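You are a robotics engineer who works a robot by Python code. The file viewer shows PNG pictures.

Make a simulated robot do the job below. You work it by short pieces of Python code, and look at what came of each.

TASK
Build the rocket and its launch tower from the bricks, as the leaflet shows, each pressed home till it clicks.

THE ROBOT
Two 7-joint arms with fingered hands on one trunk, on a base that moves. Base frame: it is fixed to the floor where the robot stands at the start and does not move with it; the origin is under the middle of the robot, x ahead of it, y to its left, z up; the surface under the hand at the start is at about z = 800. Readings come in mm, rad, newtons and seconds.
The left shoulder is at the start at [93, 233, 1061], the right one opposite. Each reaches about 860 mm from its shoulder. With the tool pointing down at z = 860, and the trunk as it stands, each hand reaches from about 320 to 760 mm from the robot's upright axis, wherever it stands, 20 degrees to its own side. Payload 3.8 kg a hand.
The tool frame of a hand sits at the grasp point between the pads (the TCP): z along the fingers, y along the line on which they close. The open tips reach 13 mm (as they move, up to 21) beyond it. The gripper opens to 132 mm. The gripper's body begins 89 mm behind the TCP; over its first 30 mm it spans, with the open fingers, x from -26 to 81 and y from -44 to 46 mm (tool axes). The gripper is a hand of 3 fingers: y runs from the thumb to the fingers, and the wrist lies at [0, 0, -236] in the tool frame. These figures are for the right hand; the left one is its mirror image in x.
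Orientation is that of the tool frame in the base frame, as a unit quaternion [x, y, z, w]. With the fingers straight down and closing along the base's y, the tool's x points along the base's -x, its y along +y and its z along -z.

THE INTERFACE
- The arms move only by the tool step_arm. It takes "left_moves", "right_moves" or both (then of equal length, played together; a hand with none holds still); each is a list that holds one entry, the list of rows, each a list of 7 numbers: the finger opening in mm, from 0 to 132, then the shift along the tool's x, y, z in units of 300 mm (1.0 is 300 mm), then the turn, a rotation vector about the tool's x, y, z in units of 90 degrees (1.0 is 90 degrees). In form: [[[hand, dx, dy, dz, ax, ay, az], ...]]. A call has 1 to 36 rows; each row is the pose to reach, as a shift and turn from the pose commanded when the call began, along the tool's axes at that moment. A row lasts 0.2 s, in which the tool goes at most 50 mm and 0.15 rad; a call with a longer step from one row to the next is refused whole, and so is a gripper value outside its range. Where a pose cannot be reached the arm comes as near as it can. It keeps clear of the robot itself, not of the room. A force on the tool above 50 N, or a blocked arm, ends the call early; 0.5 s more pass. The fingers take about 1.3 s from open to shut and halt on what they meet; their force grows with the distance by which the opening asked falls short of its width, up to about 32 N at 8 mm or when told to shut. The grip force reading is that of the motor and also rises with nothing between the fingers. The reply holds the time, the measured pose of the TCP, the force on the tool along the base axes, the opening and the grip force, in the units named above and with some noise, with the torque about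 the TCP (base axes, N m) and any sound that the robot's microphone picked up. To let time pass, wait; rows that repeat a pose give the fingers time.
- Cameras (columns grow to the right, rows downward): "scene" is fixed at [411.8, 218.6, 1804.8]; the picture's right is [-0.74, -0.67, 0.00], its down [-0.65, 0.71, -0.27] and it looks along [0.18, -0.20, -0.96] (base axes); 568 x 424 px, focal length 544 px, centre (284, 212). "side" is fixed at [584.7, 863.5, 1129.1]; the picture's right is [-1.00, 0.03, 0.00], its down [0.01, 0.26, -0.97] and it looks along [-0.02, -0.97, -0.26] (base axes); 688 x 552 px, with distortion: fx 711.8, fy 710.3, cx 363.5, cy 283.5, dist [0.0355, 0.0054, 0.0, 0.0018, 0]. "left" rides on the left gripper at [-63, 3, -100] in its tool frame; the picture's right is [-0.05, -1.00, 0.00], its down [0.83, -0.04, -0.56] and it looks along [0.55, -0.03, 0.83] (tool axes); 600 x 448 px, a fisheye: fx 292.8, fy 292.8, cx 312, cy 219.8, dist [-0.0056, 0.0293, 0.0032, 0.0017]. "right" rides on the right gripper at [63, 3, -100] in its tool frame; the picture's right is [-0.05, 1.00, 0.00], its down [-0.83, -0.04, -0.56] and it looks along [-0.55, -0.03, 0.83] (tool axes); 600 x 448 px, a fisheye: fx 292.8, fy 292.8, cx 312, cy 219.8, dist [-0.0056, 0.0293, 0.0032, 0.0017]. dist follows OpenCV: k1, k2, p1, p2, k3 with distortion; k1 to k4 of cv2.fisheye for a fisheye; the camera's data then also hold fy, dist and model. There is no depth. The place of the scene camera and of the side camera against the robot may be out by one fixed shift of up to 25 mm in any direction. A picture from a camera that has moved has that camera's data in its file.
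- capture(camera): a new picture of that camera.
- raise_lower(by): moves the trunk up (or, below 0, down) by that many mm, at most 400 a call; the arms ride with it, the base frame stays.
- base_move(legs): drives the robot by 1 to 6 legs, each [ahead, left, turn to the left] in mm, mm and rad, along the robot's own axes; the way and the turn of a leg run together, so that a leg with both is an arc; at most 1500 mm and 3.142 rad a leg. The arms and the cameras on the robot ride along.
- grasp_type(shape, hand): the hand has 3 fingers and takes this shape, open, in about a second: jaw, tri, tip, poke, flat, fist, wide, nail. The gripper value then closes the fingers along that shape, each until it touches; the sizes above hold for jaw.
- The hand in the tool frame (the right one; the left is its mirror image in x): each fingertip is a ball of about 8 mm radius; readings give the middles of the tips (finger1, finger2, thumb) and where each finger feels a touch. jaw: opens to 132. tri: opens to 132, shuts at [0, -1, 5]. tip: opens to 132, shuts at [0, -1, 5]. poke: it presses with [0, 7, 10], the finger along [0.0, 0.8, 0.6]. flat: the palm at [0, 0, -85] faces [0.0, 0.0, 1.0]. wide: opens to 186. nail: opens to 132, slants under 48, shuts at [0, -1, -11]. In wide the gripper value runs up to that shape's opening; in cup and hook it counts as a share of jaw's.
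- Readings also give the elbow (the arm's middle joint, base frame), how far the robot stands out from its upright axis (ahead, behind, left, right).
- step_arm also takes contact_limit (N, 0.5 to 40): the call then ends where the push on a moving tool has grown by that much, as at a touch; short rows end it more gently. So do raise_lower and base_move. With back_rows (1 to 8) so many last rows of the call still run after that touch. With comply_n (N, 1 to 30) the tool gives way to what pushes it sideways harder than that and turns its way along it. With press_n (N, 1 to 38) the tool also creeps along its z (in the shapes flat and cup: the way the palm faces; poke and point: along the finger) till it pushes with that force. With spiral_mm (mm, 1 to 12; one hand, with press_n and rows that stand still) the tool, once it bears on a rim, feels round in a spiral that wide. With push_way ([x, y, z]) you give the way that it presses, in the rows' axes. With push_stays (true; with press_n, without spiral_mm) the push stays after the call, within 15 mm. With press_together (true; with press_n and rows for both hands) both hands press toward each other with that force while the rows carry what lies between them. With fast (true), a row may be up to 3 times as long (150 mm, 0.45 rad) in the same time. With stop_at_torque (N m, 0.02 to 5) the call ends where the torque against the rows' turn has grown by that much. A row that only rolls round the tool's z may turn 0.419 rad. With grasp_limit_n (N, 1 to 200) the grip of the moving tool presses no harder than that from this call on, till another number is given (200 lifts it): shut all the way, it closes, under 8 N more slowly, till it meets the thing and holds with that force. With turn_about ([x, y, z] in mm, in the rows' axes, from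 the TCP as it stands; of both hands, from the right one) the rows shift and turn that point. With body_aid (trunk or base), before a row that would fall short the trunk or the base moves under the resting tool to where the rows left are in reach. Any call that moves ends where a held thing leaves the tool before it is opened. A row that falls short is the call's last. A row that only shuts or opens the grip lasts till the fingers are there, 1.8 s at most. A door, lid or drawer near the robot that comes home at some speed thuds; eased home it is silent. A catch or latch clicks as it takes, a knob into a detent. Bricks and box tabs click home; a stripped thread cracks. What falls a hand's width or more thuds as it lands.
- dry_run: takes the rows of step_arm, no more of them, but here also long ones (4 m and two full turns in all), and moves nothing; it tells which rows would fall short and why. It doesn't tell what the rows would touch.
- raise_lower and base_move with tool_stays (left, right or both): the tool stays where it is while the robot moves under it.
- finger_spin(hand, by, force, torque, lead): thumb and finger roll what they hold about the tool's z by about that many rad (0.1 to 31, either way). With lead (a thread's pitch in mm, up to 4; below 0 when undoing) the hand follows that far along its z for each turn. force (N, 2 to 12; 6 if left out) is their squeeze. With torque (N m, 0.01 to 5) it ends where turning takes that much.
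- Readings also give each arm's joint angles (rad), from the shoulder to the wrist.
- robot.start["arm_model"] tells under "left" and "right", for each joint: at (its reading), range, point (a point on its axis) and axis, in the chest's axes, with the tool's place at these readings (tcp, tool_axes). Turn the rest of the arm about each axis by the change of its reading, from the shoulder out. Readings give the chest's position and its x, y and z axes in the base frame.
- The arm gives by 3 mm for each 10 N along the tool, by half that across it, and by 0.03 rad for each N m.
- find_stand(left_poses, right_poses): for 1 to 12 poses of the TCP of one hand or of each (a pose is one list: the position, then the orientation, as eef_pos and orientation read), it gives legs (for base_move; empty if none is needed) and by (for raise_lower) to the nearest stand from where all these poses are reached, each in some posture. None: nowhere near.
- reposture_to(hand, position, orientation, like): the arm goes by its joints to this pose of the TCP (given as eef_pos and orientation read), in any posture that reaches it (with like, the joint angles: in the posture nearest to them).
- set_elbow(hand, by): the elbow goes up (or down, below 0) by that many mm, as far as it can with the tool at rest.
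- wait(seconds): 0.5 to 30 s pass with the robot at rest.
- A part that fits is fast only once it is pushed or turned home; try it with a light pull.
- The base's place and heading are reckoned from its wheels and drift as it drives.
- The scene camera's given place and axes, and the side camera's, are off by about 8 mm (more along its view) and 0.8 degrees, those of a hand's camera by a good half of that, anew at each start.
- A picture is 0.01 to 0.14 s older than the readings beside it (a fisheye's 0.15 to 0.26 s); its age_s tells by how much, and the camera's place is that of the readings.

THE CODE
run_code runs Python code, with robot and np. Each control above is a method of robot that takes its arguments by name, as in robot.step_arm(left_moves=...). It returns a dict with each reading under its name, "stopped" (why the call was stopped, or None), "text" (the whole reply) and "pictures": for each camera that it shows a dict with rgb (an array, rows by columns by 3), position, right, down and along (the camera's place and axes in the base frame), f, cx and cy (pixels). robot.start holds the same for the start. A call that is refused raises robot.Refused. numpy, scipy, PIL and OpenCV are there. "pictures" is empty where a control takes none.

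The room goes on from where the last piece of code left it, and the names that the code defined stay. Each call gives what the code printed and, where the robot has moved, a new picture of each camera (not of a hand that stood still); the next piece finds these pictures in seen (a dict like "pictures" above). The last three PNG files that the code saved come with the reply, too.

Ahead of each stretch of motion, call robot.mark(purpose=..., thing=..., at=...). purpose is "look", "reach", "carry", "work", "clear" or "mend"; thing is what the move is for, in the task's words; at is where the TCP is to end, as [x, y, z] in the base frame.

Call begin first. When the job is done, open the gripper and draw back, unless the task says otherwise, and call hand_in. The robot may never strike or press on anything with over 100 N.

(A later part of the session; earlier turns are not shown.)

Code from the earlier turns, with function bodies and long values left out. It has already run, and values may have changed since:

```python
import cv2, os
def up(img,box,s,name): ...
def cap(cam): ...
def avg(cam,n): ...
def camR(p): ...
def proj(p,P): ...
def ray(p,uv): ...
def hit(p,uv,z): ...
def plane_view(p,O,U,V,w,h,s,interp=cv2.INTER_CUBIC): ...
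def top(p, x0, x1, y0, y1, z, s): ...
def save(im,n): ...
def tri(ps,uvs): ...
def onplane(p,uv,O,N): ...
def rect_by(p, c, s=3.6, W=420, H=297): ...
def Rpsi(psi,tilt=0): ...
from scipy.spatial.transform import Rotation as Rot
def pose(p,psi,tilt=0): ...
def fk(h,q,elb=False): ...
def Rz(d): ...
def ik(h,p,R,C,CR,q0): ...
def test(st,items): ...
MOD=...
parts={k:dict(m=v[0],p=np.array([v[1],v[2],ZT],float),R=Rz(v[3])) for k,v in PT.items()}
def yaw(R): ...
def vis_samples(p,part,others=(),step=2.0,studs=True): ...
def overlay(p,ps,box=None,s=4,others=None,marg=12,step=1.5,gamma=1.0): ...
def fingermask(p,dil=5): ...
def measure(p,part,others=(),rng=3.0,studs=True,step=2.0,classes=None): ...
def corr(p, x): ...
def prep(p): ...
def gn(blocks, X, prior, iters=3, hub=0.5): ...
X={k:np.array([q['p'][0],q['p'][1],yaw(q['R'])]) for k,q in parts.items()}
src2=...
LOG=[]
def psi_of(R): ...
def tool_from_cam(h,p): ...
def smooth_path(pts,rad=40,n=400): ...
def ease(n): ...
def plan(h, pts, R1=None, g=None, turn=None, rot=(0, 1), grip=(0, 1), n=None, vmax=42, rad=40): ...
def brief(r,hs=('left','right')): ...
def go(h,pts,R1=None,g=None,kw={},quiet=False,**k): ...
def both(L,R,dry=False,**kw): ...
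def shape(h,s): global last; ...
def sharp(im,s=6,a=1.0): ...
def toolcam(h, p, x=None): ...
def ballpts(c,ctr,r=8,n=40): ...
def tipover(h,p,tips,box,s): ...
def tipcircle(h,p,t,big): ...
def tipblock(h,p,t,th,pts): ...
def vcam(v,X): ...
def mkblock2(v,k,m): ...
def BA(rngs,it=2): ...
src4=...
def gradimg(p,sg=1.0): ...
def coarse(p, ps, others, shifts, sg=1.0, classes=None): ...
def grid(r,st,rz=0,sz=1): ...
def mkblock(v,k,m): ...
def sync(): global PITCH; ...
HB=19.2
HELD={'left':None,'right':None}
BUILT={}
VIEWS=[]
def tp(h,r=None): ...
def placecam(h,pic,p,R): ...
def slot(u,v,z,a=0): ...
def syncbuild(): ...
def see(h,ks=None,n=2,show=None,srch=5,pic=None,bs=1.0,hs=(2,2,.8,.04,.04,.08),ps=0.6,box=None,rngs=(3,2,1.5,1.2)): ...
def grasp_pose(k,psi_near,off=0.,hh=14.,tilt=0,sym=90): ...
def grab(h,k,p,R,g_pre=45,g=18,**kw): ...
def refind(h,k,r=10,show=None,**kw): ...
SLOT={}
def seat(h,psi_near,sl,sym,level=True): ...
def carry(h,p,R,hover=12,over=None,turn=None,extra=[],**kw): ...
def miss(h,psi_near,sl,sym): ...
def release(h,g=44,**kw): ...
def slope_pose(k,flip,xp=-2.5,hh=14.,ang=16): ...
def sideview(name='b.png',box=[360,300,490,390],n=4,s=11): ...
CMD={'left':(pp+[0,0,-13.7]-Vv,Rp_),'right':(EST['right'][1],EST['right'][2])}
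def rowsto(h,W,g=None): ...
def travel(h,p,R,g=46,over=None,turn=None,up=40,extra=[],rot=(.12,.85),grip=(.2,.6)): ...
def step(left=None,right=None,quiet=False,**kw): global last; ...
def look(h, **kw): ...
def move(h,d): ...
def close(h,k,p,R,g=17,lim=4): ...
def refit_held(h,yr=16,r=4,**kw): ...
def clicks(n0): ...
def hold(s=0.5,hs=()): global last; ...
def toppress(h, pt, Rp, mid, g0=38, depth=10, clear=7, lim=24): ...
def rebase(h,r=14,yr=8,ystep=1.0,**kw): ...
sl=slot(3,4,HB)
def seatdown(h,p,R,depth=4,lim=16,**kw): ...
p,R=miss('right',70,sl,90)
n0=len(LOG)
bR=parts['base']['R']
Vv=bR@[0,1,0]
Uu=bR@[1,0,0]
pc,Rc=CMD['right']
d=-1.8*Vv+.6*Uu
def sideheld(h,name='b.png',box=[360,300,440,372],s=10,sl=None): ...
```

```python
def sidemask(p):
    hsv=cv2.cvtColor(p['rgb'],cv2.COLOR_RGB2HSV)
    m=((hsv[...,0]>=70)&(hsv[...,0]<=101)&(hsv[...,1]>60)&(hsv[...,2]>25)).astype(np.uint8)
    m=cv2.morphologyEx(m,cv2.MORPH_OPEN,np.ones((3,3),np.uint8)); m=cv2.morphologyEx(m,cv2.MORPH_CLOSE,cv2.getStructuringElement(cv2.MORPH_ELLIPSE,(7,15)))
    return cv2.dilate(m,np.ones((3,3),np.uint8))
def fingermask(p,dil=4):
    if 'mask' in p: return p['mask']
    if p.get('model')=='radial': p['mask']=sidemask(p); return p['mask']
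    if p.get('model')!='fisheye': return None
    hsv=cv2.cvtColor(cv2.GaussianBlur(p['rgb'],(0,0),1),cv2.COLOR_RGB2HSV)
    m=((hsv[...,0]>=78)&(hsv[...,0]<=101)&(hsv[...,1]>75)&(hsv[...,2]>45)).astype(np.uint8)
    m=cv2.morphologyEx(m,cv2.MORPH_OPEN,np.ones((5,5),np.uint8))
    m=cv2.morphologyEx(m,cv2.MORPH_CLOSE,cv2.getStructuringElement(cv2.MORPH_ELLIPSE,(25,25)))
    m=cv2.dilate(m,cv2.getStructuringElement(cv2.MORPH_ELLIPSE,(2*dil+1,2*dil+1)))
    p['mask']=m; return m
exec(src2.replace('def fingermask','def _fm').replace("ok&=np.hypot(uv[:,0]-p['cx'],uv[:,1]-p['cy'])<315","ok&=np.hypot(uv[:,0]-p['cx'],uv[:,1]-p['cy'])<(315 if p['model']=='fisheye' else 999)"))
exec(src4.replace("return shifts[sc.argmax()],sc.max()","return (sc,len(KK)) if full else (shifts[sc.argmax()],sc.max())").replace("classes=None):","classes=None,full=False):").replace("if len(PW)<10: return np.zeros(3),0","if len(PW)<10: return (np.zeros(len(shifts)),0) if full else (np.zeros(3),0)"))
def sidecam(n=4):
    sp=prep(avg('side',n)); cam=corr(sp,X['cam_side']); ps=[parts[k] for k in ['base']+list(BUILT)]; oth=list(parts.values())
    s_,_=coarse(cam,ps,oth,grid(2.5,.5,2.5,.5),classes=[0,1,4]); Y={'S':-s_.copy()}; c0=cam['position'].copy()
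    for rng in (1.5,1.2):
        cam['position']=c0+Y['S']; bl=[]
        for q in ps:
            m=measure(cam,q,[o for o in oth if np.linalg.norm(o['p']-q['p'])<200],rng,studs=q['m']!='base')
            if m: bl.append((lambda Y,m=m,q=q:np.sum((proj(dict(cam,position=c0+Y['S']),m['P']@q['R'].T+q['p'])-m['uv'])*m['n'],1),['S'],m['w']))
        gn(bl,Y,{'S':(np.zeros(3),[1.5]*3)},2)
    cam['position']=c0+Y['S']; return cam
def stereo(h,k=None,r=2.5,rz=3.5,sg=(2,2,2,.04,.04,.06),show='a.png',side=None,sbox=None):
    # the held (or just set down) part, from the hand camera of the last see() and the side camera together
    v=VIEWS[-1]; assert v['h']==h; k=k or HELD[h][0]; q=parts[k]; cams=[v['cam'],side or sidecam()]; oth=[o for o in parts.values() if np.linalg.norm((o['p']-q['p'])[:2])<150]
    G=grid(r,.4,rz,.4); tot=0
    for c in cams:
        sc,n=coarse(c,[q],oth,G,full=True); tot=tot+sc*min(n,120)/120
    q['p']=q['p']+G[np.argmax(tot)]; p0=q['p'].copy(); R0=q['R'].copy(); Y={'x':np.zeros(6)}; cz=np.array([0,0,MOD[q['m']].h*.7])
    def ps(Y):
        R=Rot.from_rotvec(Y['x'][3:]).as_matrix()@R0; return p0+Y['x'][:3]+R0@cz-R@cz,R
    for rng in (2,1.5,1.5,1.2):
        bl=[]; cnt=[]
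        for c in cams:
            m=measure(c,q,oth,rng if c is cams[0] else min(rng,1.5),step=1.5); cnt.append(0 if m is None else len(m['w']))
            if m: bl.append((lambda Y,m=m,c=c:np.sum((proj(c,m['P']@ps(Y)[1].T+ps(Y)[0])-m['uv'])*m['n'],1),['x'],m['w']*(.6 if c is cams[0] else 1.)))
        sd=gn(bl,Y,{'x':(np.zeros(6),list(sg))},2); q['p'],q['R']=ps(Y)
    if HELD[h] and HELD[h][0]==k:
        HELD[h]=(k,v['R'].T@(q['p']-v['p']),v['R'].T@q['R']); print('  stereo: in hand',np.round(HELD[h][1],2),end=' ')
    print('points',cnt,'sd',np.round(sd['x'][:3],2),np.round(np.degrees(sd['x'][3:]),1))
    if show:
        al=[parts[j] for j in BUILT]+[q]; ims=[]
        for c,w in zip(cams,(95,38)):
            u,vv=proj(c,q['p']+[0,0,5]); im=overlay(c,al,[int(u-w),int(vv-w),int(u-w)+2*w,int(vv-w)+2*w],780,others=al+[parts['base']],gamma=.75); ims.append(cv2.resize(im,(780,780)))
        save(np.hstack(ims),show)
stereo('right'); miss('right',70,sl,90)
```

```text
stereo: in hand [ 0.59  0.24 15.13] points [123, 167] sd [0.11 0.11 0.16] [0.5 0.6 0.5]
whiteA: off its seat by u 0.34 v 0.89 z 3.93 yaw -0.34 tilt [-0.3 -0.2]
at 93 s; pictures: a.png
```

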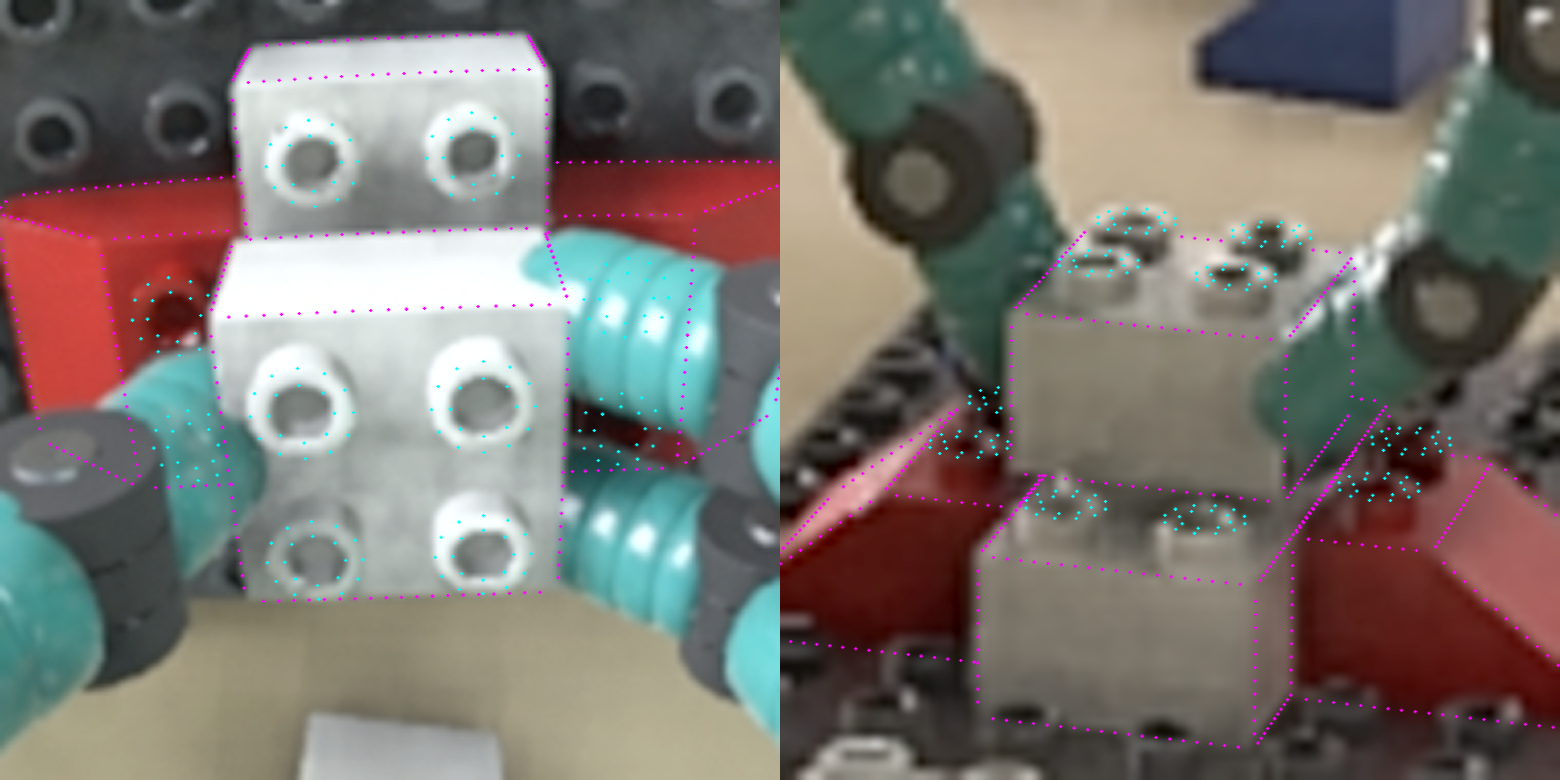

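```python
n0=len(LOG); pc,Rc=CMD['right']
step(right=rowsto('right',[(pc+[0,0,2],Rc),(pc+[0,0,3.5],Rc)]),grasp_limit_n=5)
hold(0.5,['right']); print(clicks(n0))
see('right',hs=(1,1,.5,.02,.02,.04),bs=2); stereo('right'); miss('right',70,sl,90)
```

```text
right p=[524.5  75.9 855.3] psi=70.4 z=[ 0.003 -0.008] F=[1.4, 1.0, 4.0] M=[0.01, 0.05, 0.0] gap=22.9 grip=5.3 tips=[[11.7, 18.8, 4.9], [-11.5, 18.7, 5.1], [0.0, -19.9, 3.8]] q=[2.016, 0.553, -1.189, 1.733, 1.578, -1.688, -1.513]
clock: 93.8
right_touch: [[10.4, 15.3, 4.8], [-11.5, 15.9, 5.1], [-0.1, -16.3, 4.1]]
right joints allow a turn about the tool's z of: [4.538, -1.396]
right p=[524.3  75.9 855.3] psi=70.4 z=[ 0.003 -0.008] F=[1.1, 0.8, 3.8] M=[0.01, -0.05, -0.02] gap=22.2 grip=5.0 tips=[[11.7, 18.8, 4.9], [-11.5, 18.7, 5.1], [0.0, -19.9, 3.8]] q=[2.016, 0.553, -1.189, 1.733, 1.576, -1.686, -1.513]
clock: 94.3
left_mean force: [0.06, 0.19, 0.18]
right_mean force: [0.99, 0.98, 4.06]
right_touch: [[11.1, 15.3, 4.5], [-12.2, 16.1, 5.2], [0.3, -16.4, 3.0]]
[]
see right: tool [524.6  75.6 855.8] psi 70.32 lean [ 0.0028 -0.0081] vs reading [1.1 0.4 0.4] res 0.27
  base [ 513.2    45.62 -109.27] moved [-0.6  -0.01  0.04]
  held whiteA at [ 0.71  0.31 15.6 ] change [0.03 0.07 0.48] [-0.02  0.51 -0.38] sd [0.23 0.16 0.36] [0.78 0.64 0.62] up-in-world [0.005 0.015]
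  stereo: in hand [ 0.53  0.22 15.73] points [123, 165] sd [0.11 0.11 0.15] [0.6 0.6 0.5]
whiteA: off its seat by u 0.40 v 0.71 z 4.02 yaw 0.09 tilt [-0.  -0.1]
at 94 s; pictures: scene, side, a.png
```

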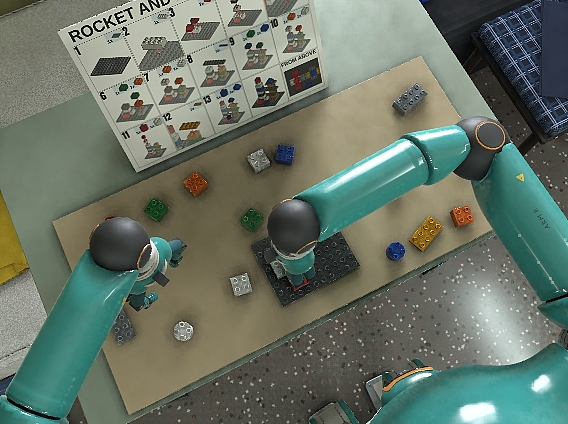

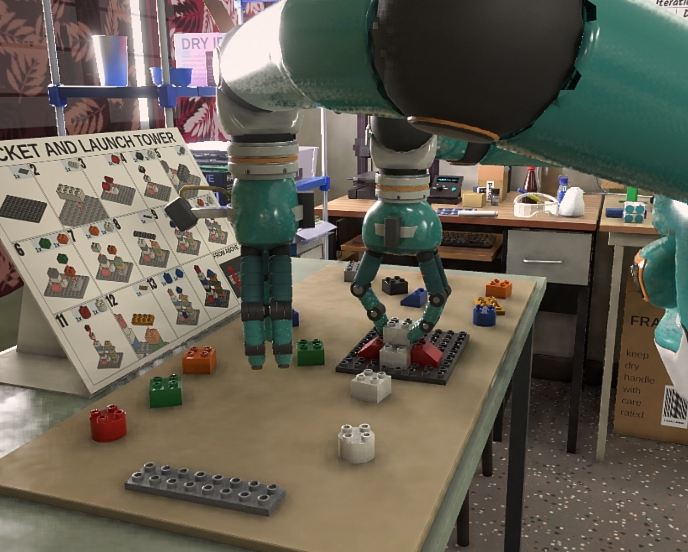

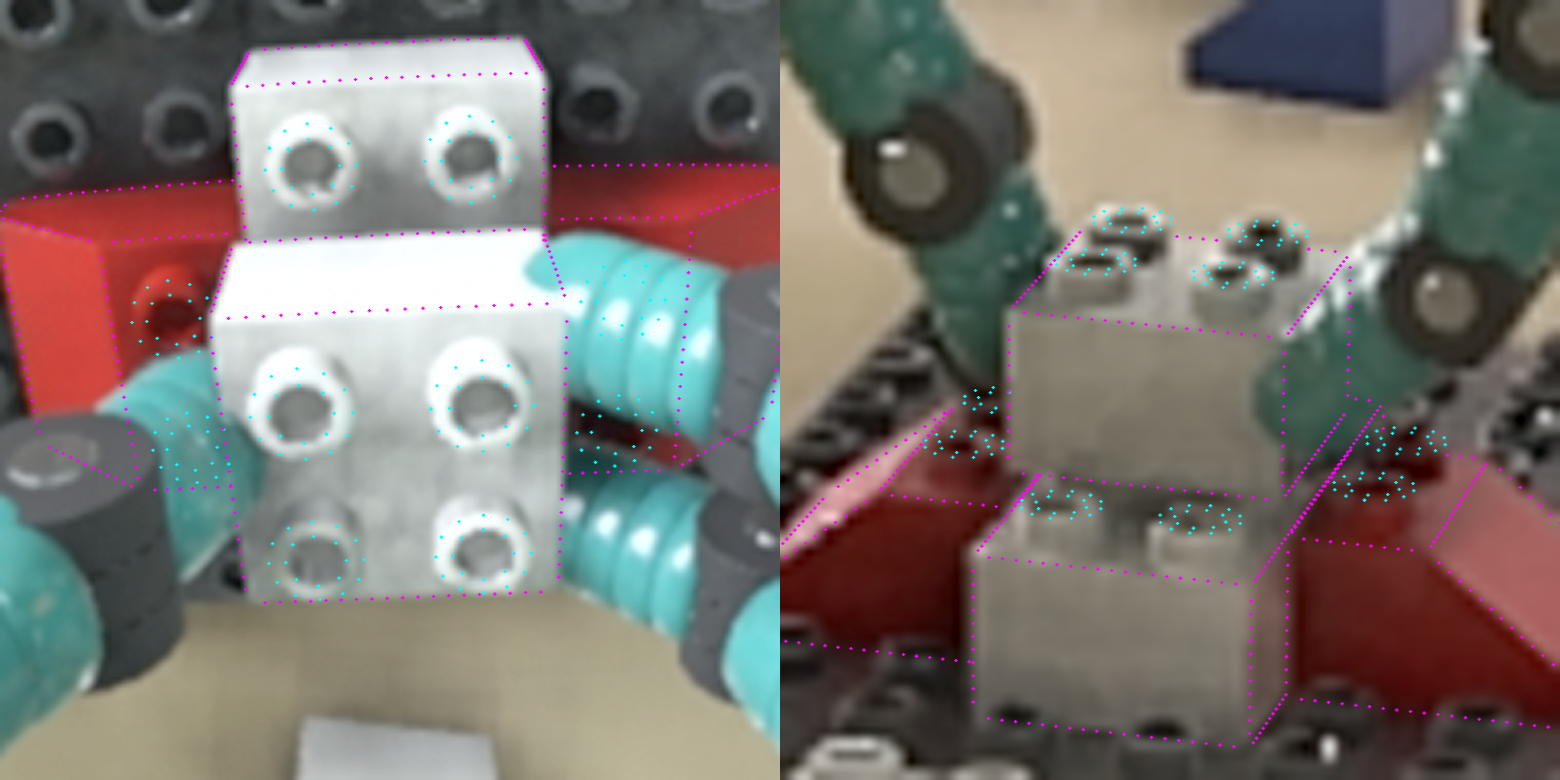

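```python
robot.mark(purpose="mend",thing="white 2x2 brick",at=[524,75.5,858])
pc,Rc=CMD['right']
step(right=rowsto('right',[(pc+[0,0,3],Rc),(pc+[0,0,5],Rc)]))
hold(0.5)
look('right',hs=(1,1,.5,.02,.02,.04),bs=2); stereo('right'); miss('right',70,sl,90)
```

```text
right p=[522.9  74.8 859.3] psi=70.4 z=[ 0.001 -0.009] F=[0.9, 0.3, 0.0] M=[-0.01, 0.02, 0.0] gap=21.5 grip=5.1 tips=[[11.7, 18.8, 4.9], [-11.5, 18.7, 5.1], [0.0, -19.9, 3.8]] q=[2.019, 0.555, -1.185, 1.733, 1.583, -1.693, -1.513]
clock: 94.9
right_touch: [[11.0, 16.0, 4.6], [-12.3, 16.2, 5.0], [0.6, -16.6, 3.4]]
right joints allow a turn about the tool's z of: [4.538, -1.396]
see right: tool [523.8  74.9 858.6] psi 70.32 lean [ 0.0001 -0.0094] vs reading [ 0.8 -0.  -0.9] res 0.27
  base [ 512.27   44.78 -109.21] moved [-0.93 -0.83  0.06]
  held whiteA at [ 0.97  0.58 16.14] change [0.36 0.28 0.42] [-0.44  0.38  0.03] sd [0.24 0.17 0.39] [0.79 0.64 0.62] up-in-world [0.011 0.006]
  vs commanded [ 0.5 -0.6 -0.2] [-0.54 -0.01 -0.16]
  stereo: in hand [ 0.86  0.45 16.44] points [115, 166] sd [0.12 0.11 0.15] [0.6 0.6 0.5]
whiteA: off its seat by u 0.60 v 0.59 z 6.11 yaw -0.26 tilt [-0.6  0.3]
at 95 s; pictures: scene, side, a.png
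```

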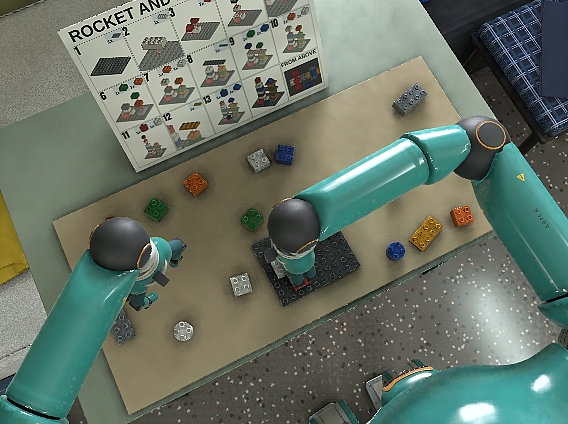

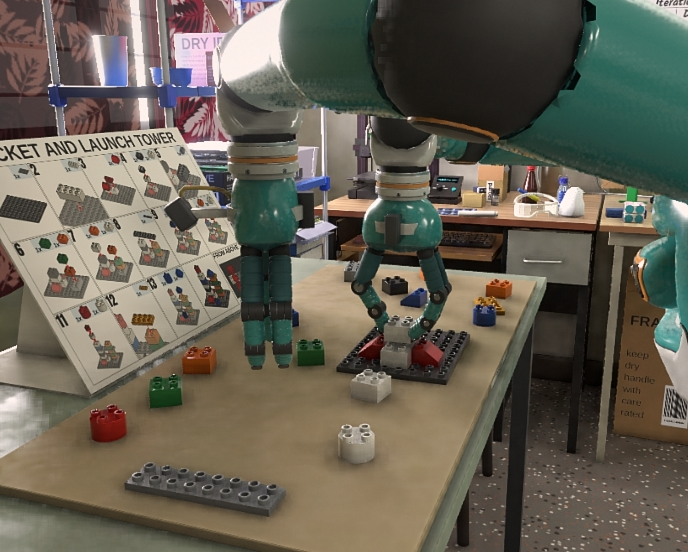

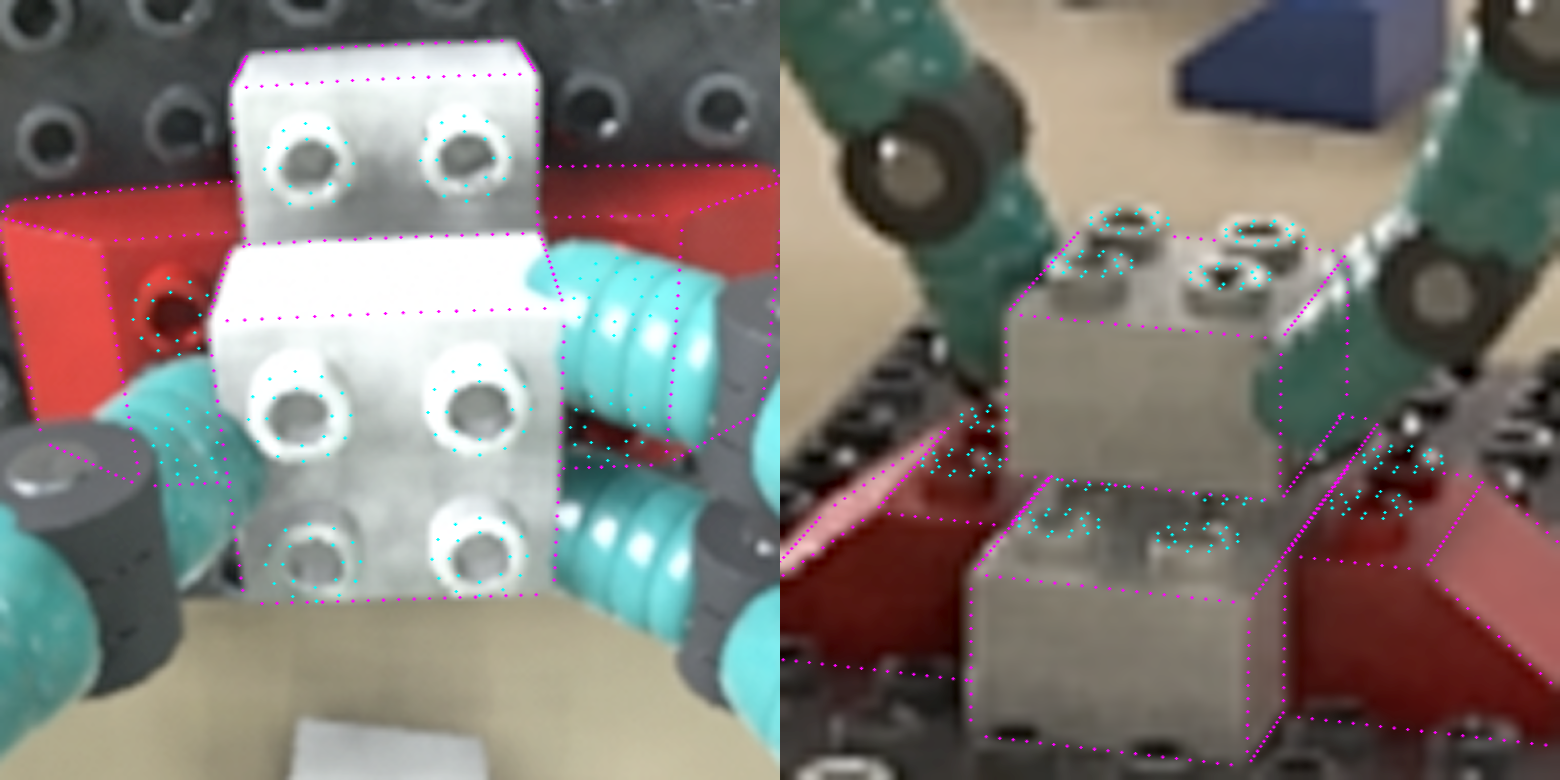

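```python
import inspect
print(CMD['right'][0],psi_of(CMD['right'][1]),tp('right')[0],HELD['right'][1])
see('right'); stereo('right',show='a.png'); p,R=miss('right',70,sl,90,level=False); print(p,psi_of(R))
sideview('b.png',box=[350,290,490,390],s=6)
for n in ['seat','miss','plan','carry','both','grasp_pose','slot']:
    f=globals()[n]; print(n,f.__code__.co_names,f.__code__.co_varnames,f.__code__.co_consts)
```

```text
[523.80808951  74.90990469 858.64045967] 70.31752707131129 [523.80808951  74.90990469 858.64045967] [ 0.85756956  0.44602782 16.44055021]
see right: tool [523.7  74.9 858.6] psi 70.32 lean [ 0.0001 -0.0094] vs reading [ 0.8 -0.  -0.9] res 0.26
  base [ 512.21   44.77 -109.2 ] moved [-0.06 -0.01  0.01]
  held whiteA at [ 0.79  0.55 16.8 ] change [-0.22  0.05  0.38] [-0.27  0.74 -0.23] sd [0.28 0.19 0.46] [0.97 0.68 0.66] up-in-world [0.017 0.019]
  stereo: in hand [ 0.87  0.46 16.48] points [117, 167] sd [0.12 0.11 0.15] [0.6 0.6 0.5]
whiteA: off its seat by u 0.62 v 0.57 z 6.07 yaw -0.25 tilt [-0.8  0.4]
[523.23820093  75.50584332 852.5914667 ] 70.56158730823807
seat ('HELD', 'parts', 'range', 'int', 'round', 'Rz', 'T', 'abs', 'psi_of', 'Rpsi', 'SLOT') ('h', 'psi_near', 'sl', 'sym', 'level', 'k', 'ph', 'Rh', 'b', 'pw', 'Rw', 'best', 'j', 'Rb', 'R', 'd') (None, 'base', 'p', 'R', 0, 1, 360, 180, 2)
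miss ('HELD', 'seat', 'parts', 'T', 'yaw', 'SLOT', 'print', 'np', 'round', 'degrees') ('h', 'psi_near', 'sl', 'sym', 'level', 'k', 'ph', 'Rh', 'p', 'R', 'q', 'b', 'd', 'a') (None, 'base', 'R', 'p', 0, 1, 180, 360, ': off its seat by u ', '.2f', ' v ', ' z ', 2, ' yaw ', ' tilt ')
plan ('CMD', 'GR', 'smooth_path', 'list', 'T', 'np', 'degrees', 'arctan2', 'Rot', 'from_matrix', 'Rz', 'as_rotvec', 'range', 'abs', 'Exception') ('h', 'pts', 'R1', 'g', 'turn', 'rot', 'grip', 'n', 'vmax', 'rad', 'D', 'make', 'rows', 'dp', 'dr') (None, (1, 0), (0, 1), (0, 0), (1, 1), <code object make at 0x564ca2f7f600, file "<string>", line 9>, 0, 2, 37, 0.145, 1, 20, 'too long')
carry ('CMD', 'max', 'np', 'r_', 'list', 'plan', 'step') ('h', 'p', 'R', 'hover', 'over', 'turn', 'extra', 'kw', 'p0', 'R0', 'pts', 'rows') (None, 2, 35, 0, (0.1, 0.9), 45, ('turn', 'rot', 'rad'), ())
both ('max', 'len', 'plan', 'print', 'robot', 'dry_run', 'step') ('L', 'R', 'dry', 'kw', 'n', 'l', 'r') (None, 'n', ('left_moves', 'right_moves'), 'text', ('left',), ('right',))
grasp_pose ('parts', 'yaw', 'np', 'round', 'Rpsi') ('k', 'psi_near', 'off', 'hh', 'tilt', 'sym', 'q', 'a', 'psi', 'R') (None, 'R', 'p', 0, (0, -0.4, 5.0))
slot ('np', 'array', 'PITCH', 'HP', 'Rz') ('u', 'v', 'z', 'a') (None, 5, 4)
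at 95 s; pictures: a.png, b.png
```

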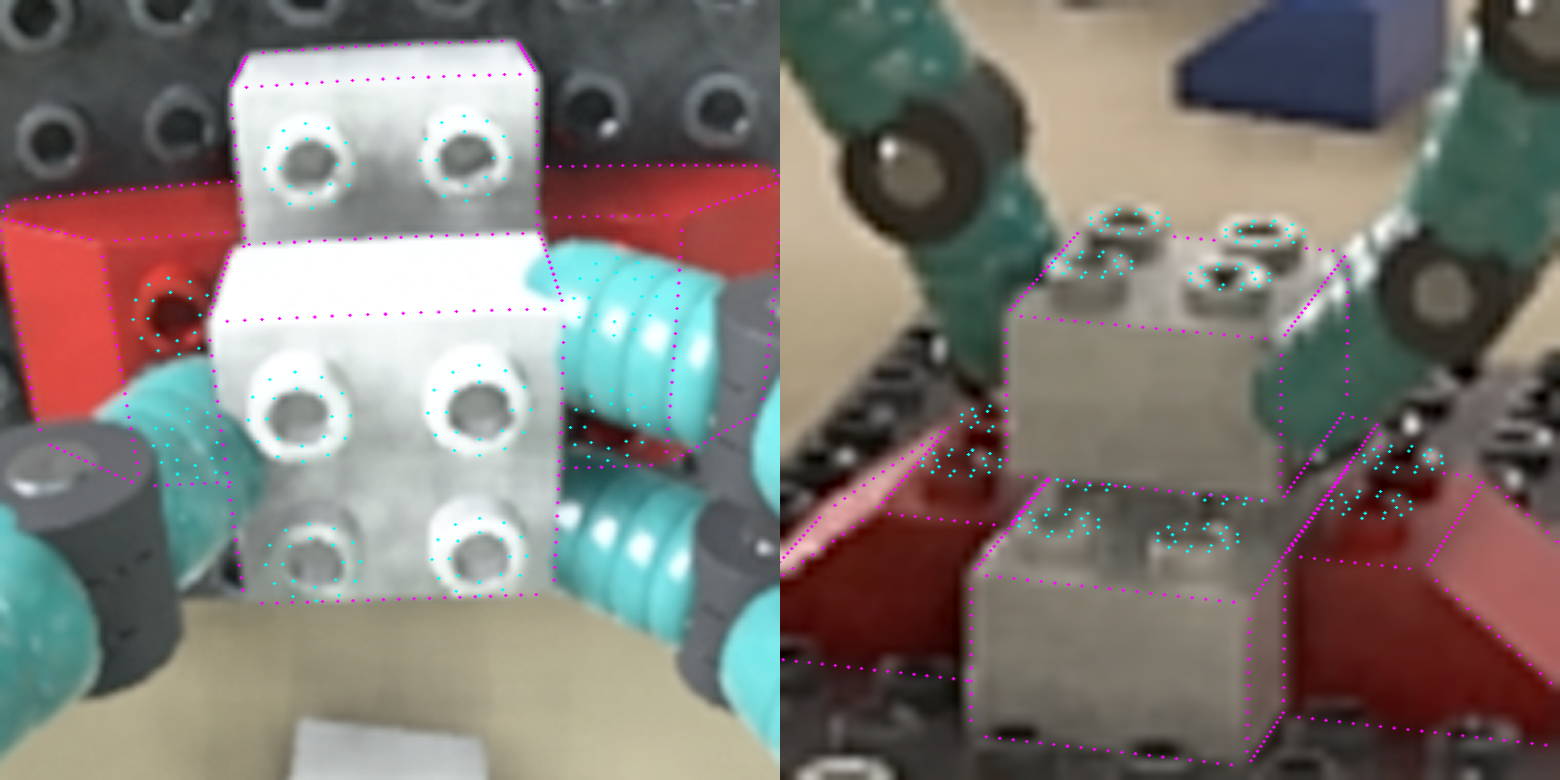

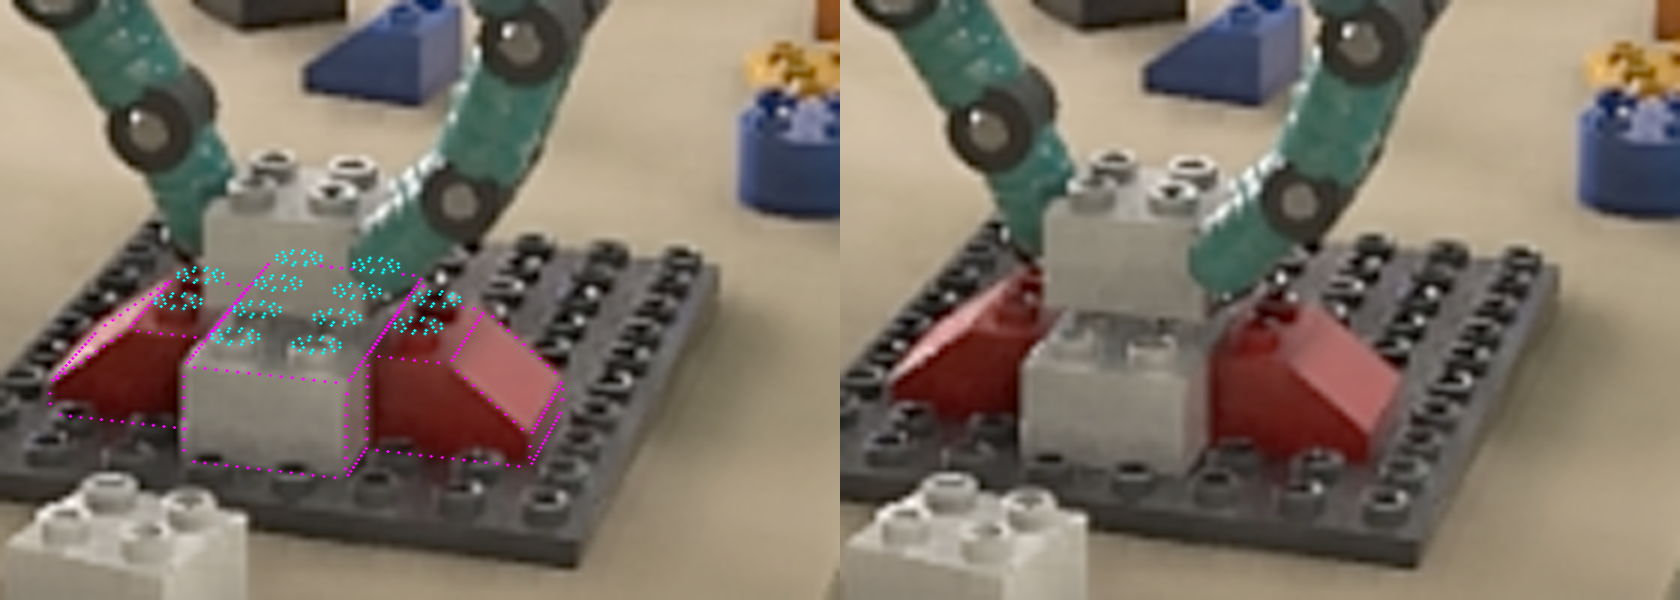

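```python
def offs(h,sym=90,k=None,pr=True):
    # world offset of the held part's bottom centre from its seat, and yaw error (deg)
    k=k or HELD[h][0]; q=parts[k]; b=parts['base']; sp,sR=SLOT[h]
    pw=b['p']+b['R']@sp; d=q['p']-pw; a=(yaw(q['R'])-yaw(b['R']@sR)+sym/2)%sym-sym/2
    dl=b['R'].T@d
    if pr: print(f"{k}: off u {dl[0]:.2f} v {dl[1]:.2f} z {dl[2]:.2f} yaw {a:.2f} tilt {np.round(np.degrees((b['R'].T@q['R'])[:2,2]),1)}")
    return d,a
print(SLOT['right'])
d,a=offs('right')
p0,R0=CMD['right']; ps=p0-d; print(ps)
robot.mark(purpose='carry',thing='white 2x2 brick',at=[float(v) for v in ps])
n0=len(LOG)
W=[(ps+[0,0,z],R0) for z in (6,5.2,4.2,3.2,2.2,1.2,0.2,-1)]
step(right=rowsto('right',W),contact_limit=6)
hold(.5,hs=['right']); see('right'); stereo('right'); offs('right'); print(clicks(n0))
```

```text
(array([-31.85108216,   0.        ,  25.6       ]), array([[ 2.22044605e-16, -1.00000000e+00,  0.00000000e+00],
       [ 1.00000000e+00,  2.22044605e-16,  0.00000000e+00],
       [ 0.00000000e+00,  0.00000000e+00,  1.00000000e+00]]))
whiteA: off u 0.62 v 0.57 z 6.07 yaw -0.25 tilt [-0.8  0.4]
[523.47118264  75.68556337 852.56797182]
right p=[523.1  75.4 854.5] psi=70.4 z=[ 0.001 -0.009] F=[0.3, -0.4, 1.3] M=[0.0, 0.0, 0.04] gap=21.5 grip=4.8 tips=[[11.7, 18.8, 4.9], [-11.5, 18.7, 5.1], [0.0, -19.9, 3.8]] q=[2.014, 0.552, -1.187, 1.735, 1.576, -1.689, -1.51]
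clock: 97.9
right_touch: [[11.2, 15.5, 5.7], [-12.1, 16.2, 5.0], [-0.1, -15.5, 3.6]]
right joints allow a turn about the tool's z of: [4.538, -1.396]
stopped in row 8 (right hand): the force on the tool changed by as much as was asked; the commanded pose now lies on the row's line, as far along as the tool got
right p=[523.1  75.4 854.5] psi=70.4 z=[ 0.001 -0.009] F=[-0.8, -1.3, 1.5] M=[0.0, -0.01, 0.0] gap=21.5 grip=5.1 tips=[[11.7, 18.8, 4.9], [-11.5, 18.7, 5.1], [0.0, -19.9, 3.8]] q=[2.014, 0.552, -1.187, 1.735, 1.576, -1.689, -1.51]
clock: 98.4
left_mean force: [0.11, 0.1, -0.05]
right_mean force: [-0.24, -0.01, 1.67]
right_touch: [[11.0, 16.1, 4.0], [-12.1, 16.0, 4.9], [0.2, -15.6, 3.9]]
see right: tool [523.2  75.8 855.3] psi 70.31 lean [ 0.0004 -0.0088] vs reading [0.7 0.3 0.7] res 0.28
  base [ 512.     44.71 -109.17] moved [-0.21 -0.07  0.03]
  held whiteA at [ 0.63  0.37 16.75] change [-0.43  0.03  0.28] [ 0.57  0.91 -0.26] sd [0.27 0.19 0.45] [1.01 0.7  0.7 ] up-in-world [0.006 0.028]
  stereo: in hand [ 0.72  0.42 16.27] points [118, 158] sd [0.11 0.11 0.16] [0.6 0.6 0.5]
whiteA: off u -0.34 v -0.00 z 2.92 yaw -0.09 tilt [-0.5 -0.2]
[]
at 98 s; pictures: scene, right, side, a.png
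```

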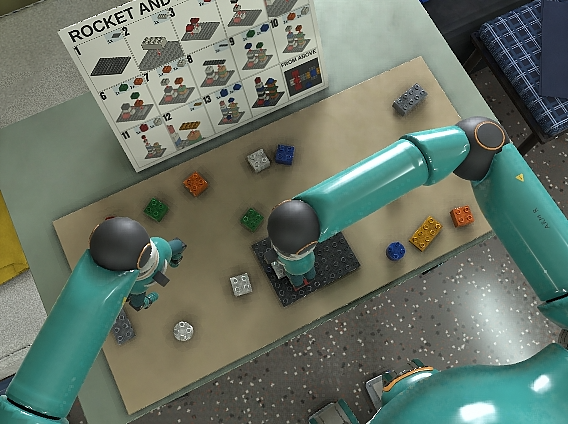

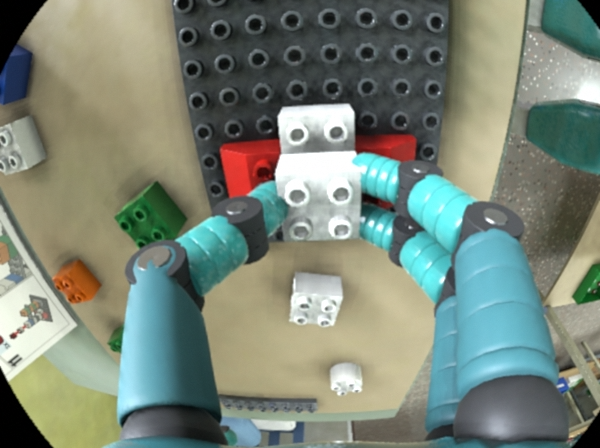

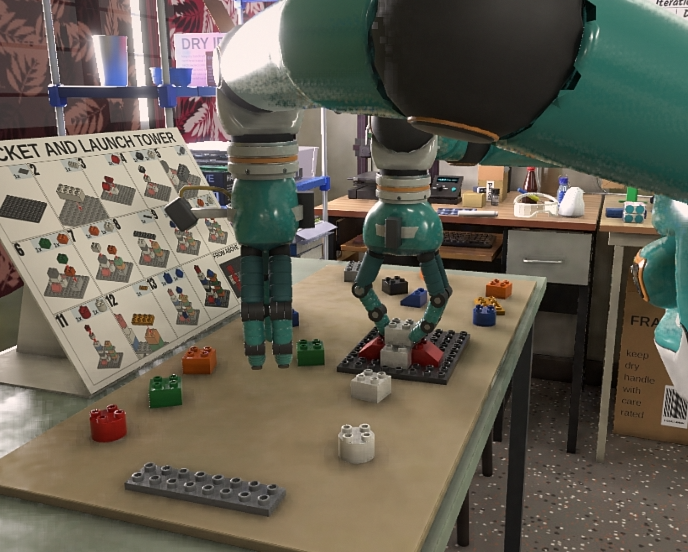

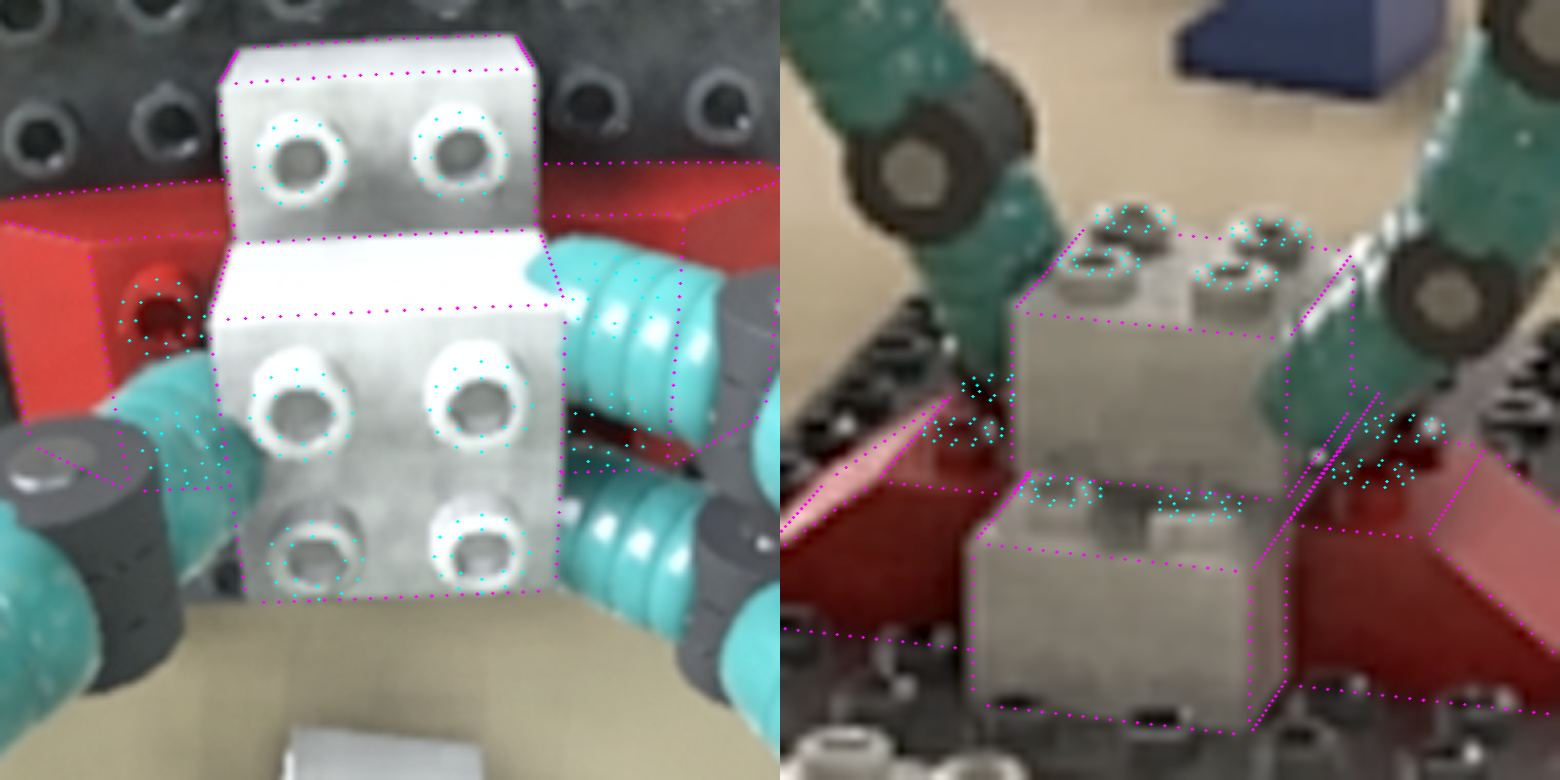

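```python
def wpt(k,loc):
    b=parts['base']; sp,sR=BUILT[k]; return b['p']+b['R']@(sp+sR@np.array(loc,float))
def letgo_shut(h,pp,Rp,g0=36,clear=8):
    pc,Rc=CMD[h]; zc=pp[2]+clear
    rows=rowsto(h,[(pc+[0,0,.5],Rc)],g=g0)+rowsto(h,[(pc+[0,0,.5],Rc)],g=g0)
    rows+=rowsto(h,[(pc+[0,0,f*(zc-pc[2])],Rc) for f in (.25,.65)],g=g0)
    rv=Rot.from_matrix(Rc.T@Rp).as_rotvec(); n=max(1,int(np.ceil(np.linalg.norm(rv)/.14)),int(np.ceil(np.linalg.norm((pp-pc)[:2])/15)))
    if n>1: rows+=rowsto(h,[(np.r_[pc[:2],zc],Rc)],g=g0)
    for i in range(n):
        f=(i+1)/n; rows+=rowsto(h,[((1-f)*np.r_[pc[:2],zc]+f*np.r_[pp[:2],zc],Rc@Rot.from_rotvec(f*rv).as_matrix())],g=g0 if n==1 else g0*(1-.6*f))
    rows+=rowsto(h,[(np.r_[pp[:2],zc],Rp)],g=0)
    return step(**{h:rows},quiet=True,grasp_limit_n=15)
def pressdown(h,pp,Rp,depths=(7,10.5),lim=24):
    n0=len(LOG); z0=CMD[h][0][2]-pp[2]
    for dep in depths:
        zs=[z for z in (4,1.5,-1,-3.5,-5.5,-7,-9,-11,-13) if z<z0-.5 and z>-dep+.5]+[-dep]
        r=step(**{h:rowsto(h,[(pp+[0,0,z],Rp) for z in zs])},contact_limit=lim); z0=-dep
        if clicks(n0) or r['stopped']: break
    print('CLICKS',clicks(n0)); return clicks(n0)
h='right'; k='whiteA'
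BUILT[k]=SLOT[h]; HELD[h]=None; syncbuild()
Rp=CMD[h][1]; pt=wpt(k,[0,0,HB+4.2]); pp=pt+[0,0,8]-Rp@[0,1,4.6]
robot.mark(purpose='work',thing='white 2x2 brick',at=[float(v) for v in pp])
r=letgo_shut(h,pp,Rp); brief(r,[h])
see(h); stereo(h,k); offs(h,k=k); syncbuild()
```

```text
right p=[523.2  74.7 879.9] psi=70.4 z=[ 0.001 -0.009] F=[0.3, -0.5, -0.2] M=[0.02, 0.02, 0.0] gap=0.0 grip=14.5 tips=[[12.0, 3.7, 5.3], [-11.9, 5.6, 4.9], [0.0, -3.7, 2.9]] q=[2.047, 0.56, -1.154, 1.728, 1.616, -1.726, -1.511]
clock: 102.3
right joints allow a turn about the tool's z of: [4.538, -1.396]
see right: tool [522.8  74.4 879.8] psi 70.34 lean [ 0.0007 -0.0088] vs reading [ 0.2 -0.1 -0.1] res 0.28
  base [ 512.13   44.64 -109.16] moved [ 0.13 -0.07  0.01]
points [74, 197] sd [0.12 0.14 0.18] [0.6 0.6 0.5]
whiteA: off u -0.08 v 0.01 z 3.69 yaw -0.65 tilt [-1.7  0.2]
at 102 s; pictures: scene, right, side, a.png
```

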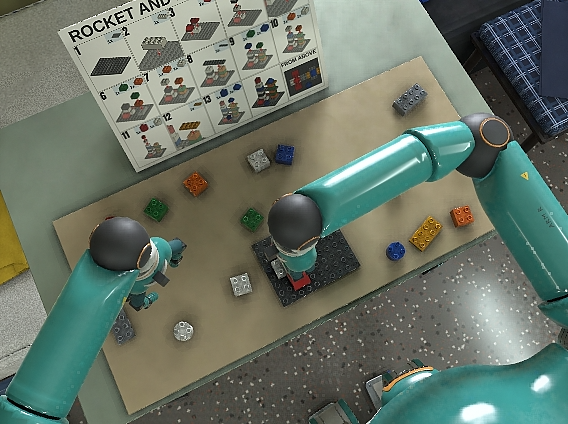

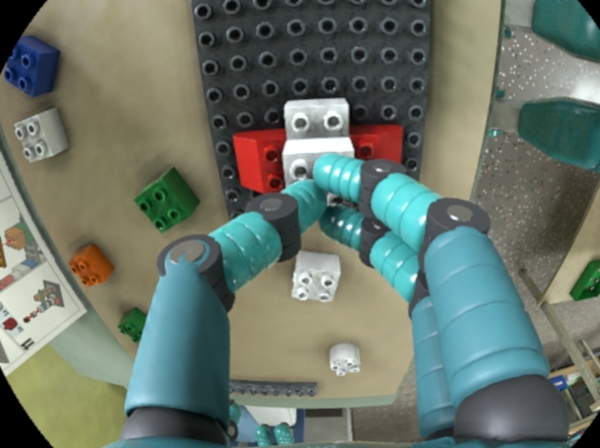

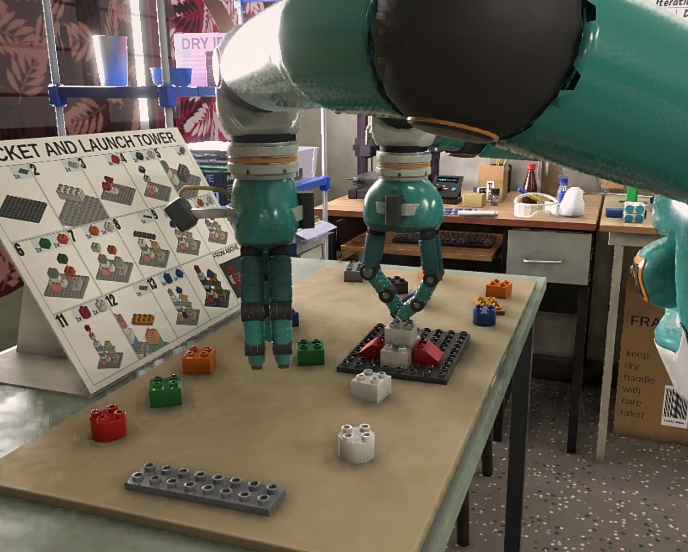

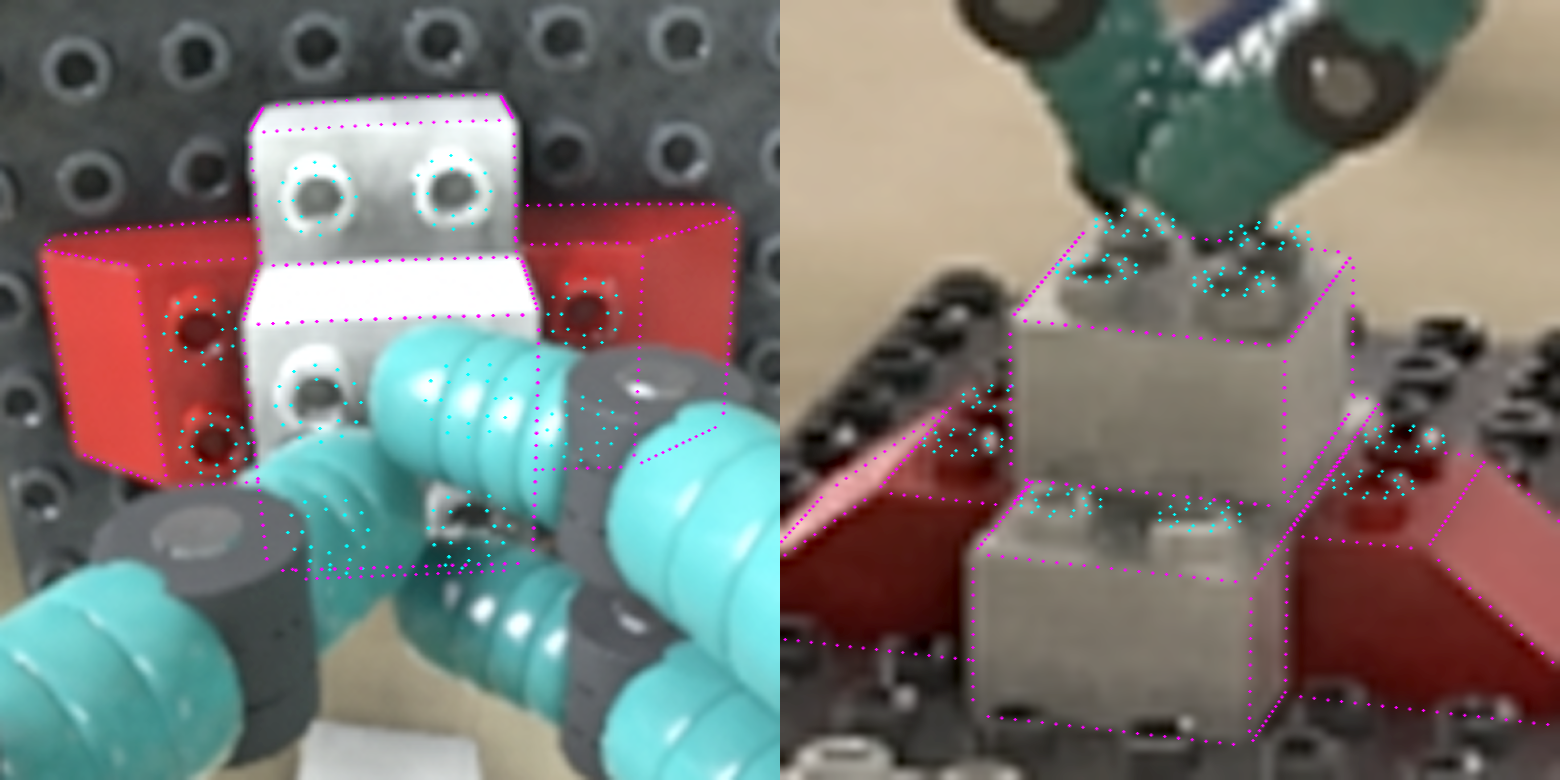

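```python
c=pressdown('right',pp,Rp)
see('right'); stereo('right','whiteA'); offs('right',k='whiteA'); syncbuild()
```

```text
right p=[522.5  74.5 869.8] psi=70.4 z=[ 0.003 -0.008] F=[-0.6, -1.2, 11.7] M=[-0.03, 0.05, 0.01] gap=0.0 grip=15.0 tips=[[12.6, 3.6, 4.4], [-11.8, 3.3, 3.4], [0.1, -2.1, 3.0]] q=[2.032, 0.555, -1.164, 1.731, 1.597, -1.712, -1.51]
clock: 103.9
right joints allow a turn about the tool's z of: [4.538, -1.396]
right p=[521.9  75.9 869.4] psi=70.2 z=[ 0.005 -0.007] F=[0.2, -1.1, 15.4] M=[-0.01, 0.06, 0.0] gap=0.0 grip=14.8 tips=[[11.9, 2.5, 4.3], [-12.0, 2.6, 2.9], [0.4, -1.9, 2.1]] q=[2.028, 0.557, -1.164, 1.737, 1.593, -1.71, -1.508]
clock: 104.8
right joints allow a turn about the tool's z of: [4.538, -1.396]
heard: click
CLICKS [' click']
see right: tool [522.5  75.5 869.2] psi 70.30 lean [ 0.005 -0.007] vs reading [ 1.  -0.2  0.5] res 0.26
  base [ 512.02   44.87 -109.17] moved [-0.11  0.23 -0.02]
points [71, 155] sd [0.12 0.13 0.21] [0.6 0.7 0.5]
whiteA: off u -0.15 v -0.17 z 0.37 yaw 0.01 tilt [-0.6  0.3]
at 105 s; pictures: scene, right, side, a.png
```

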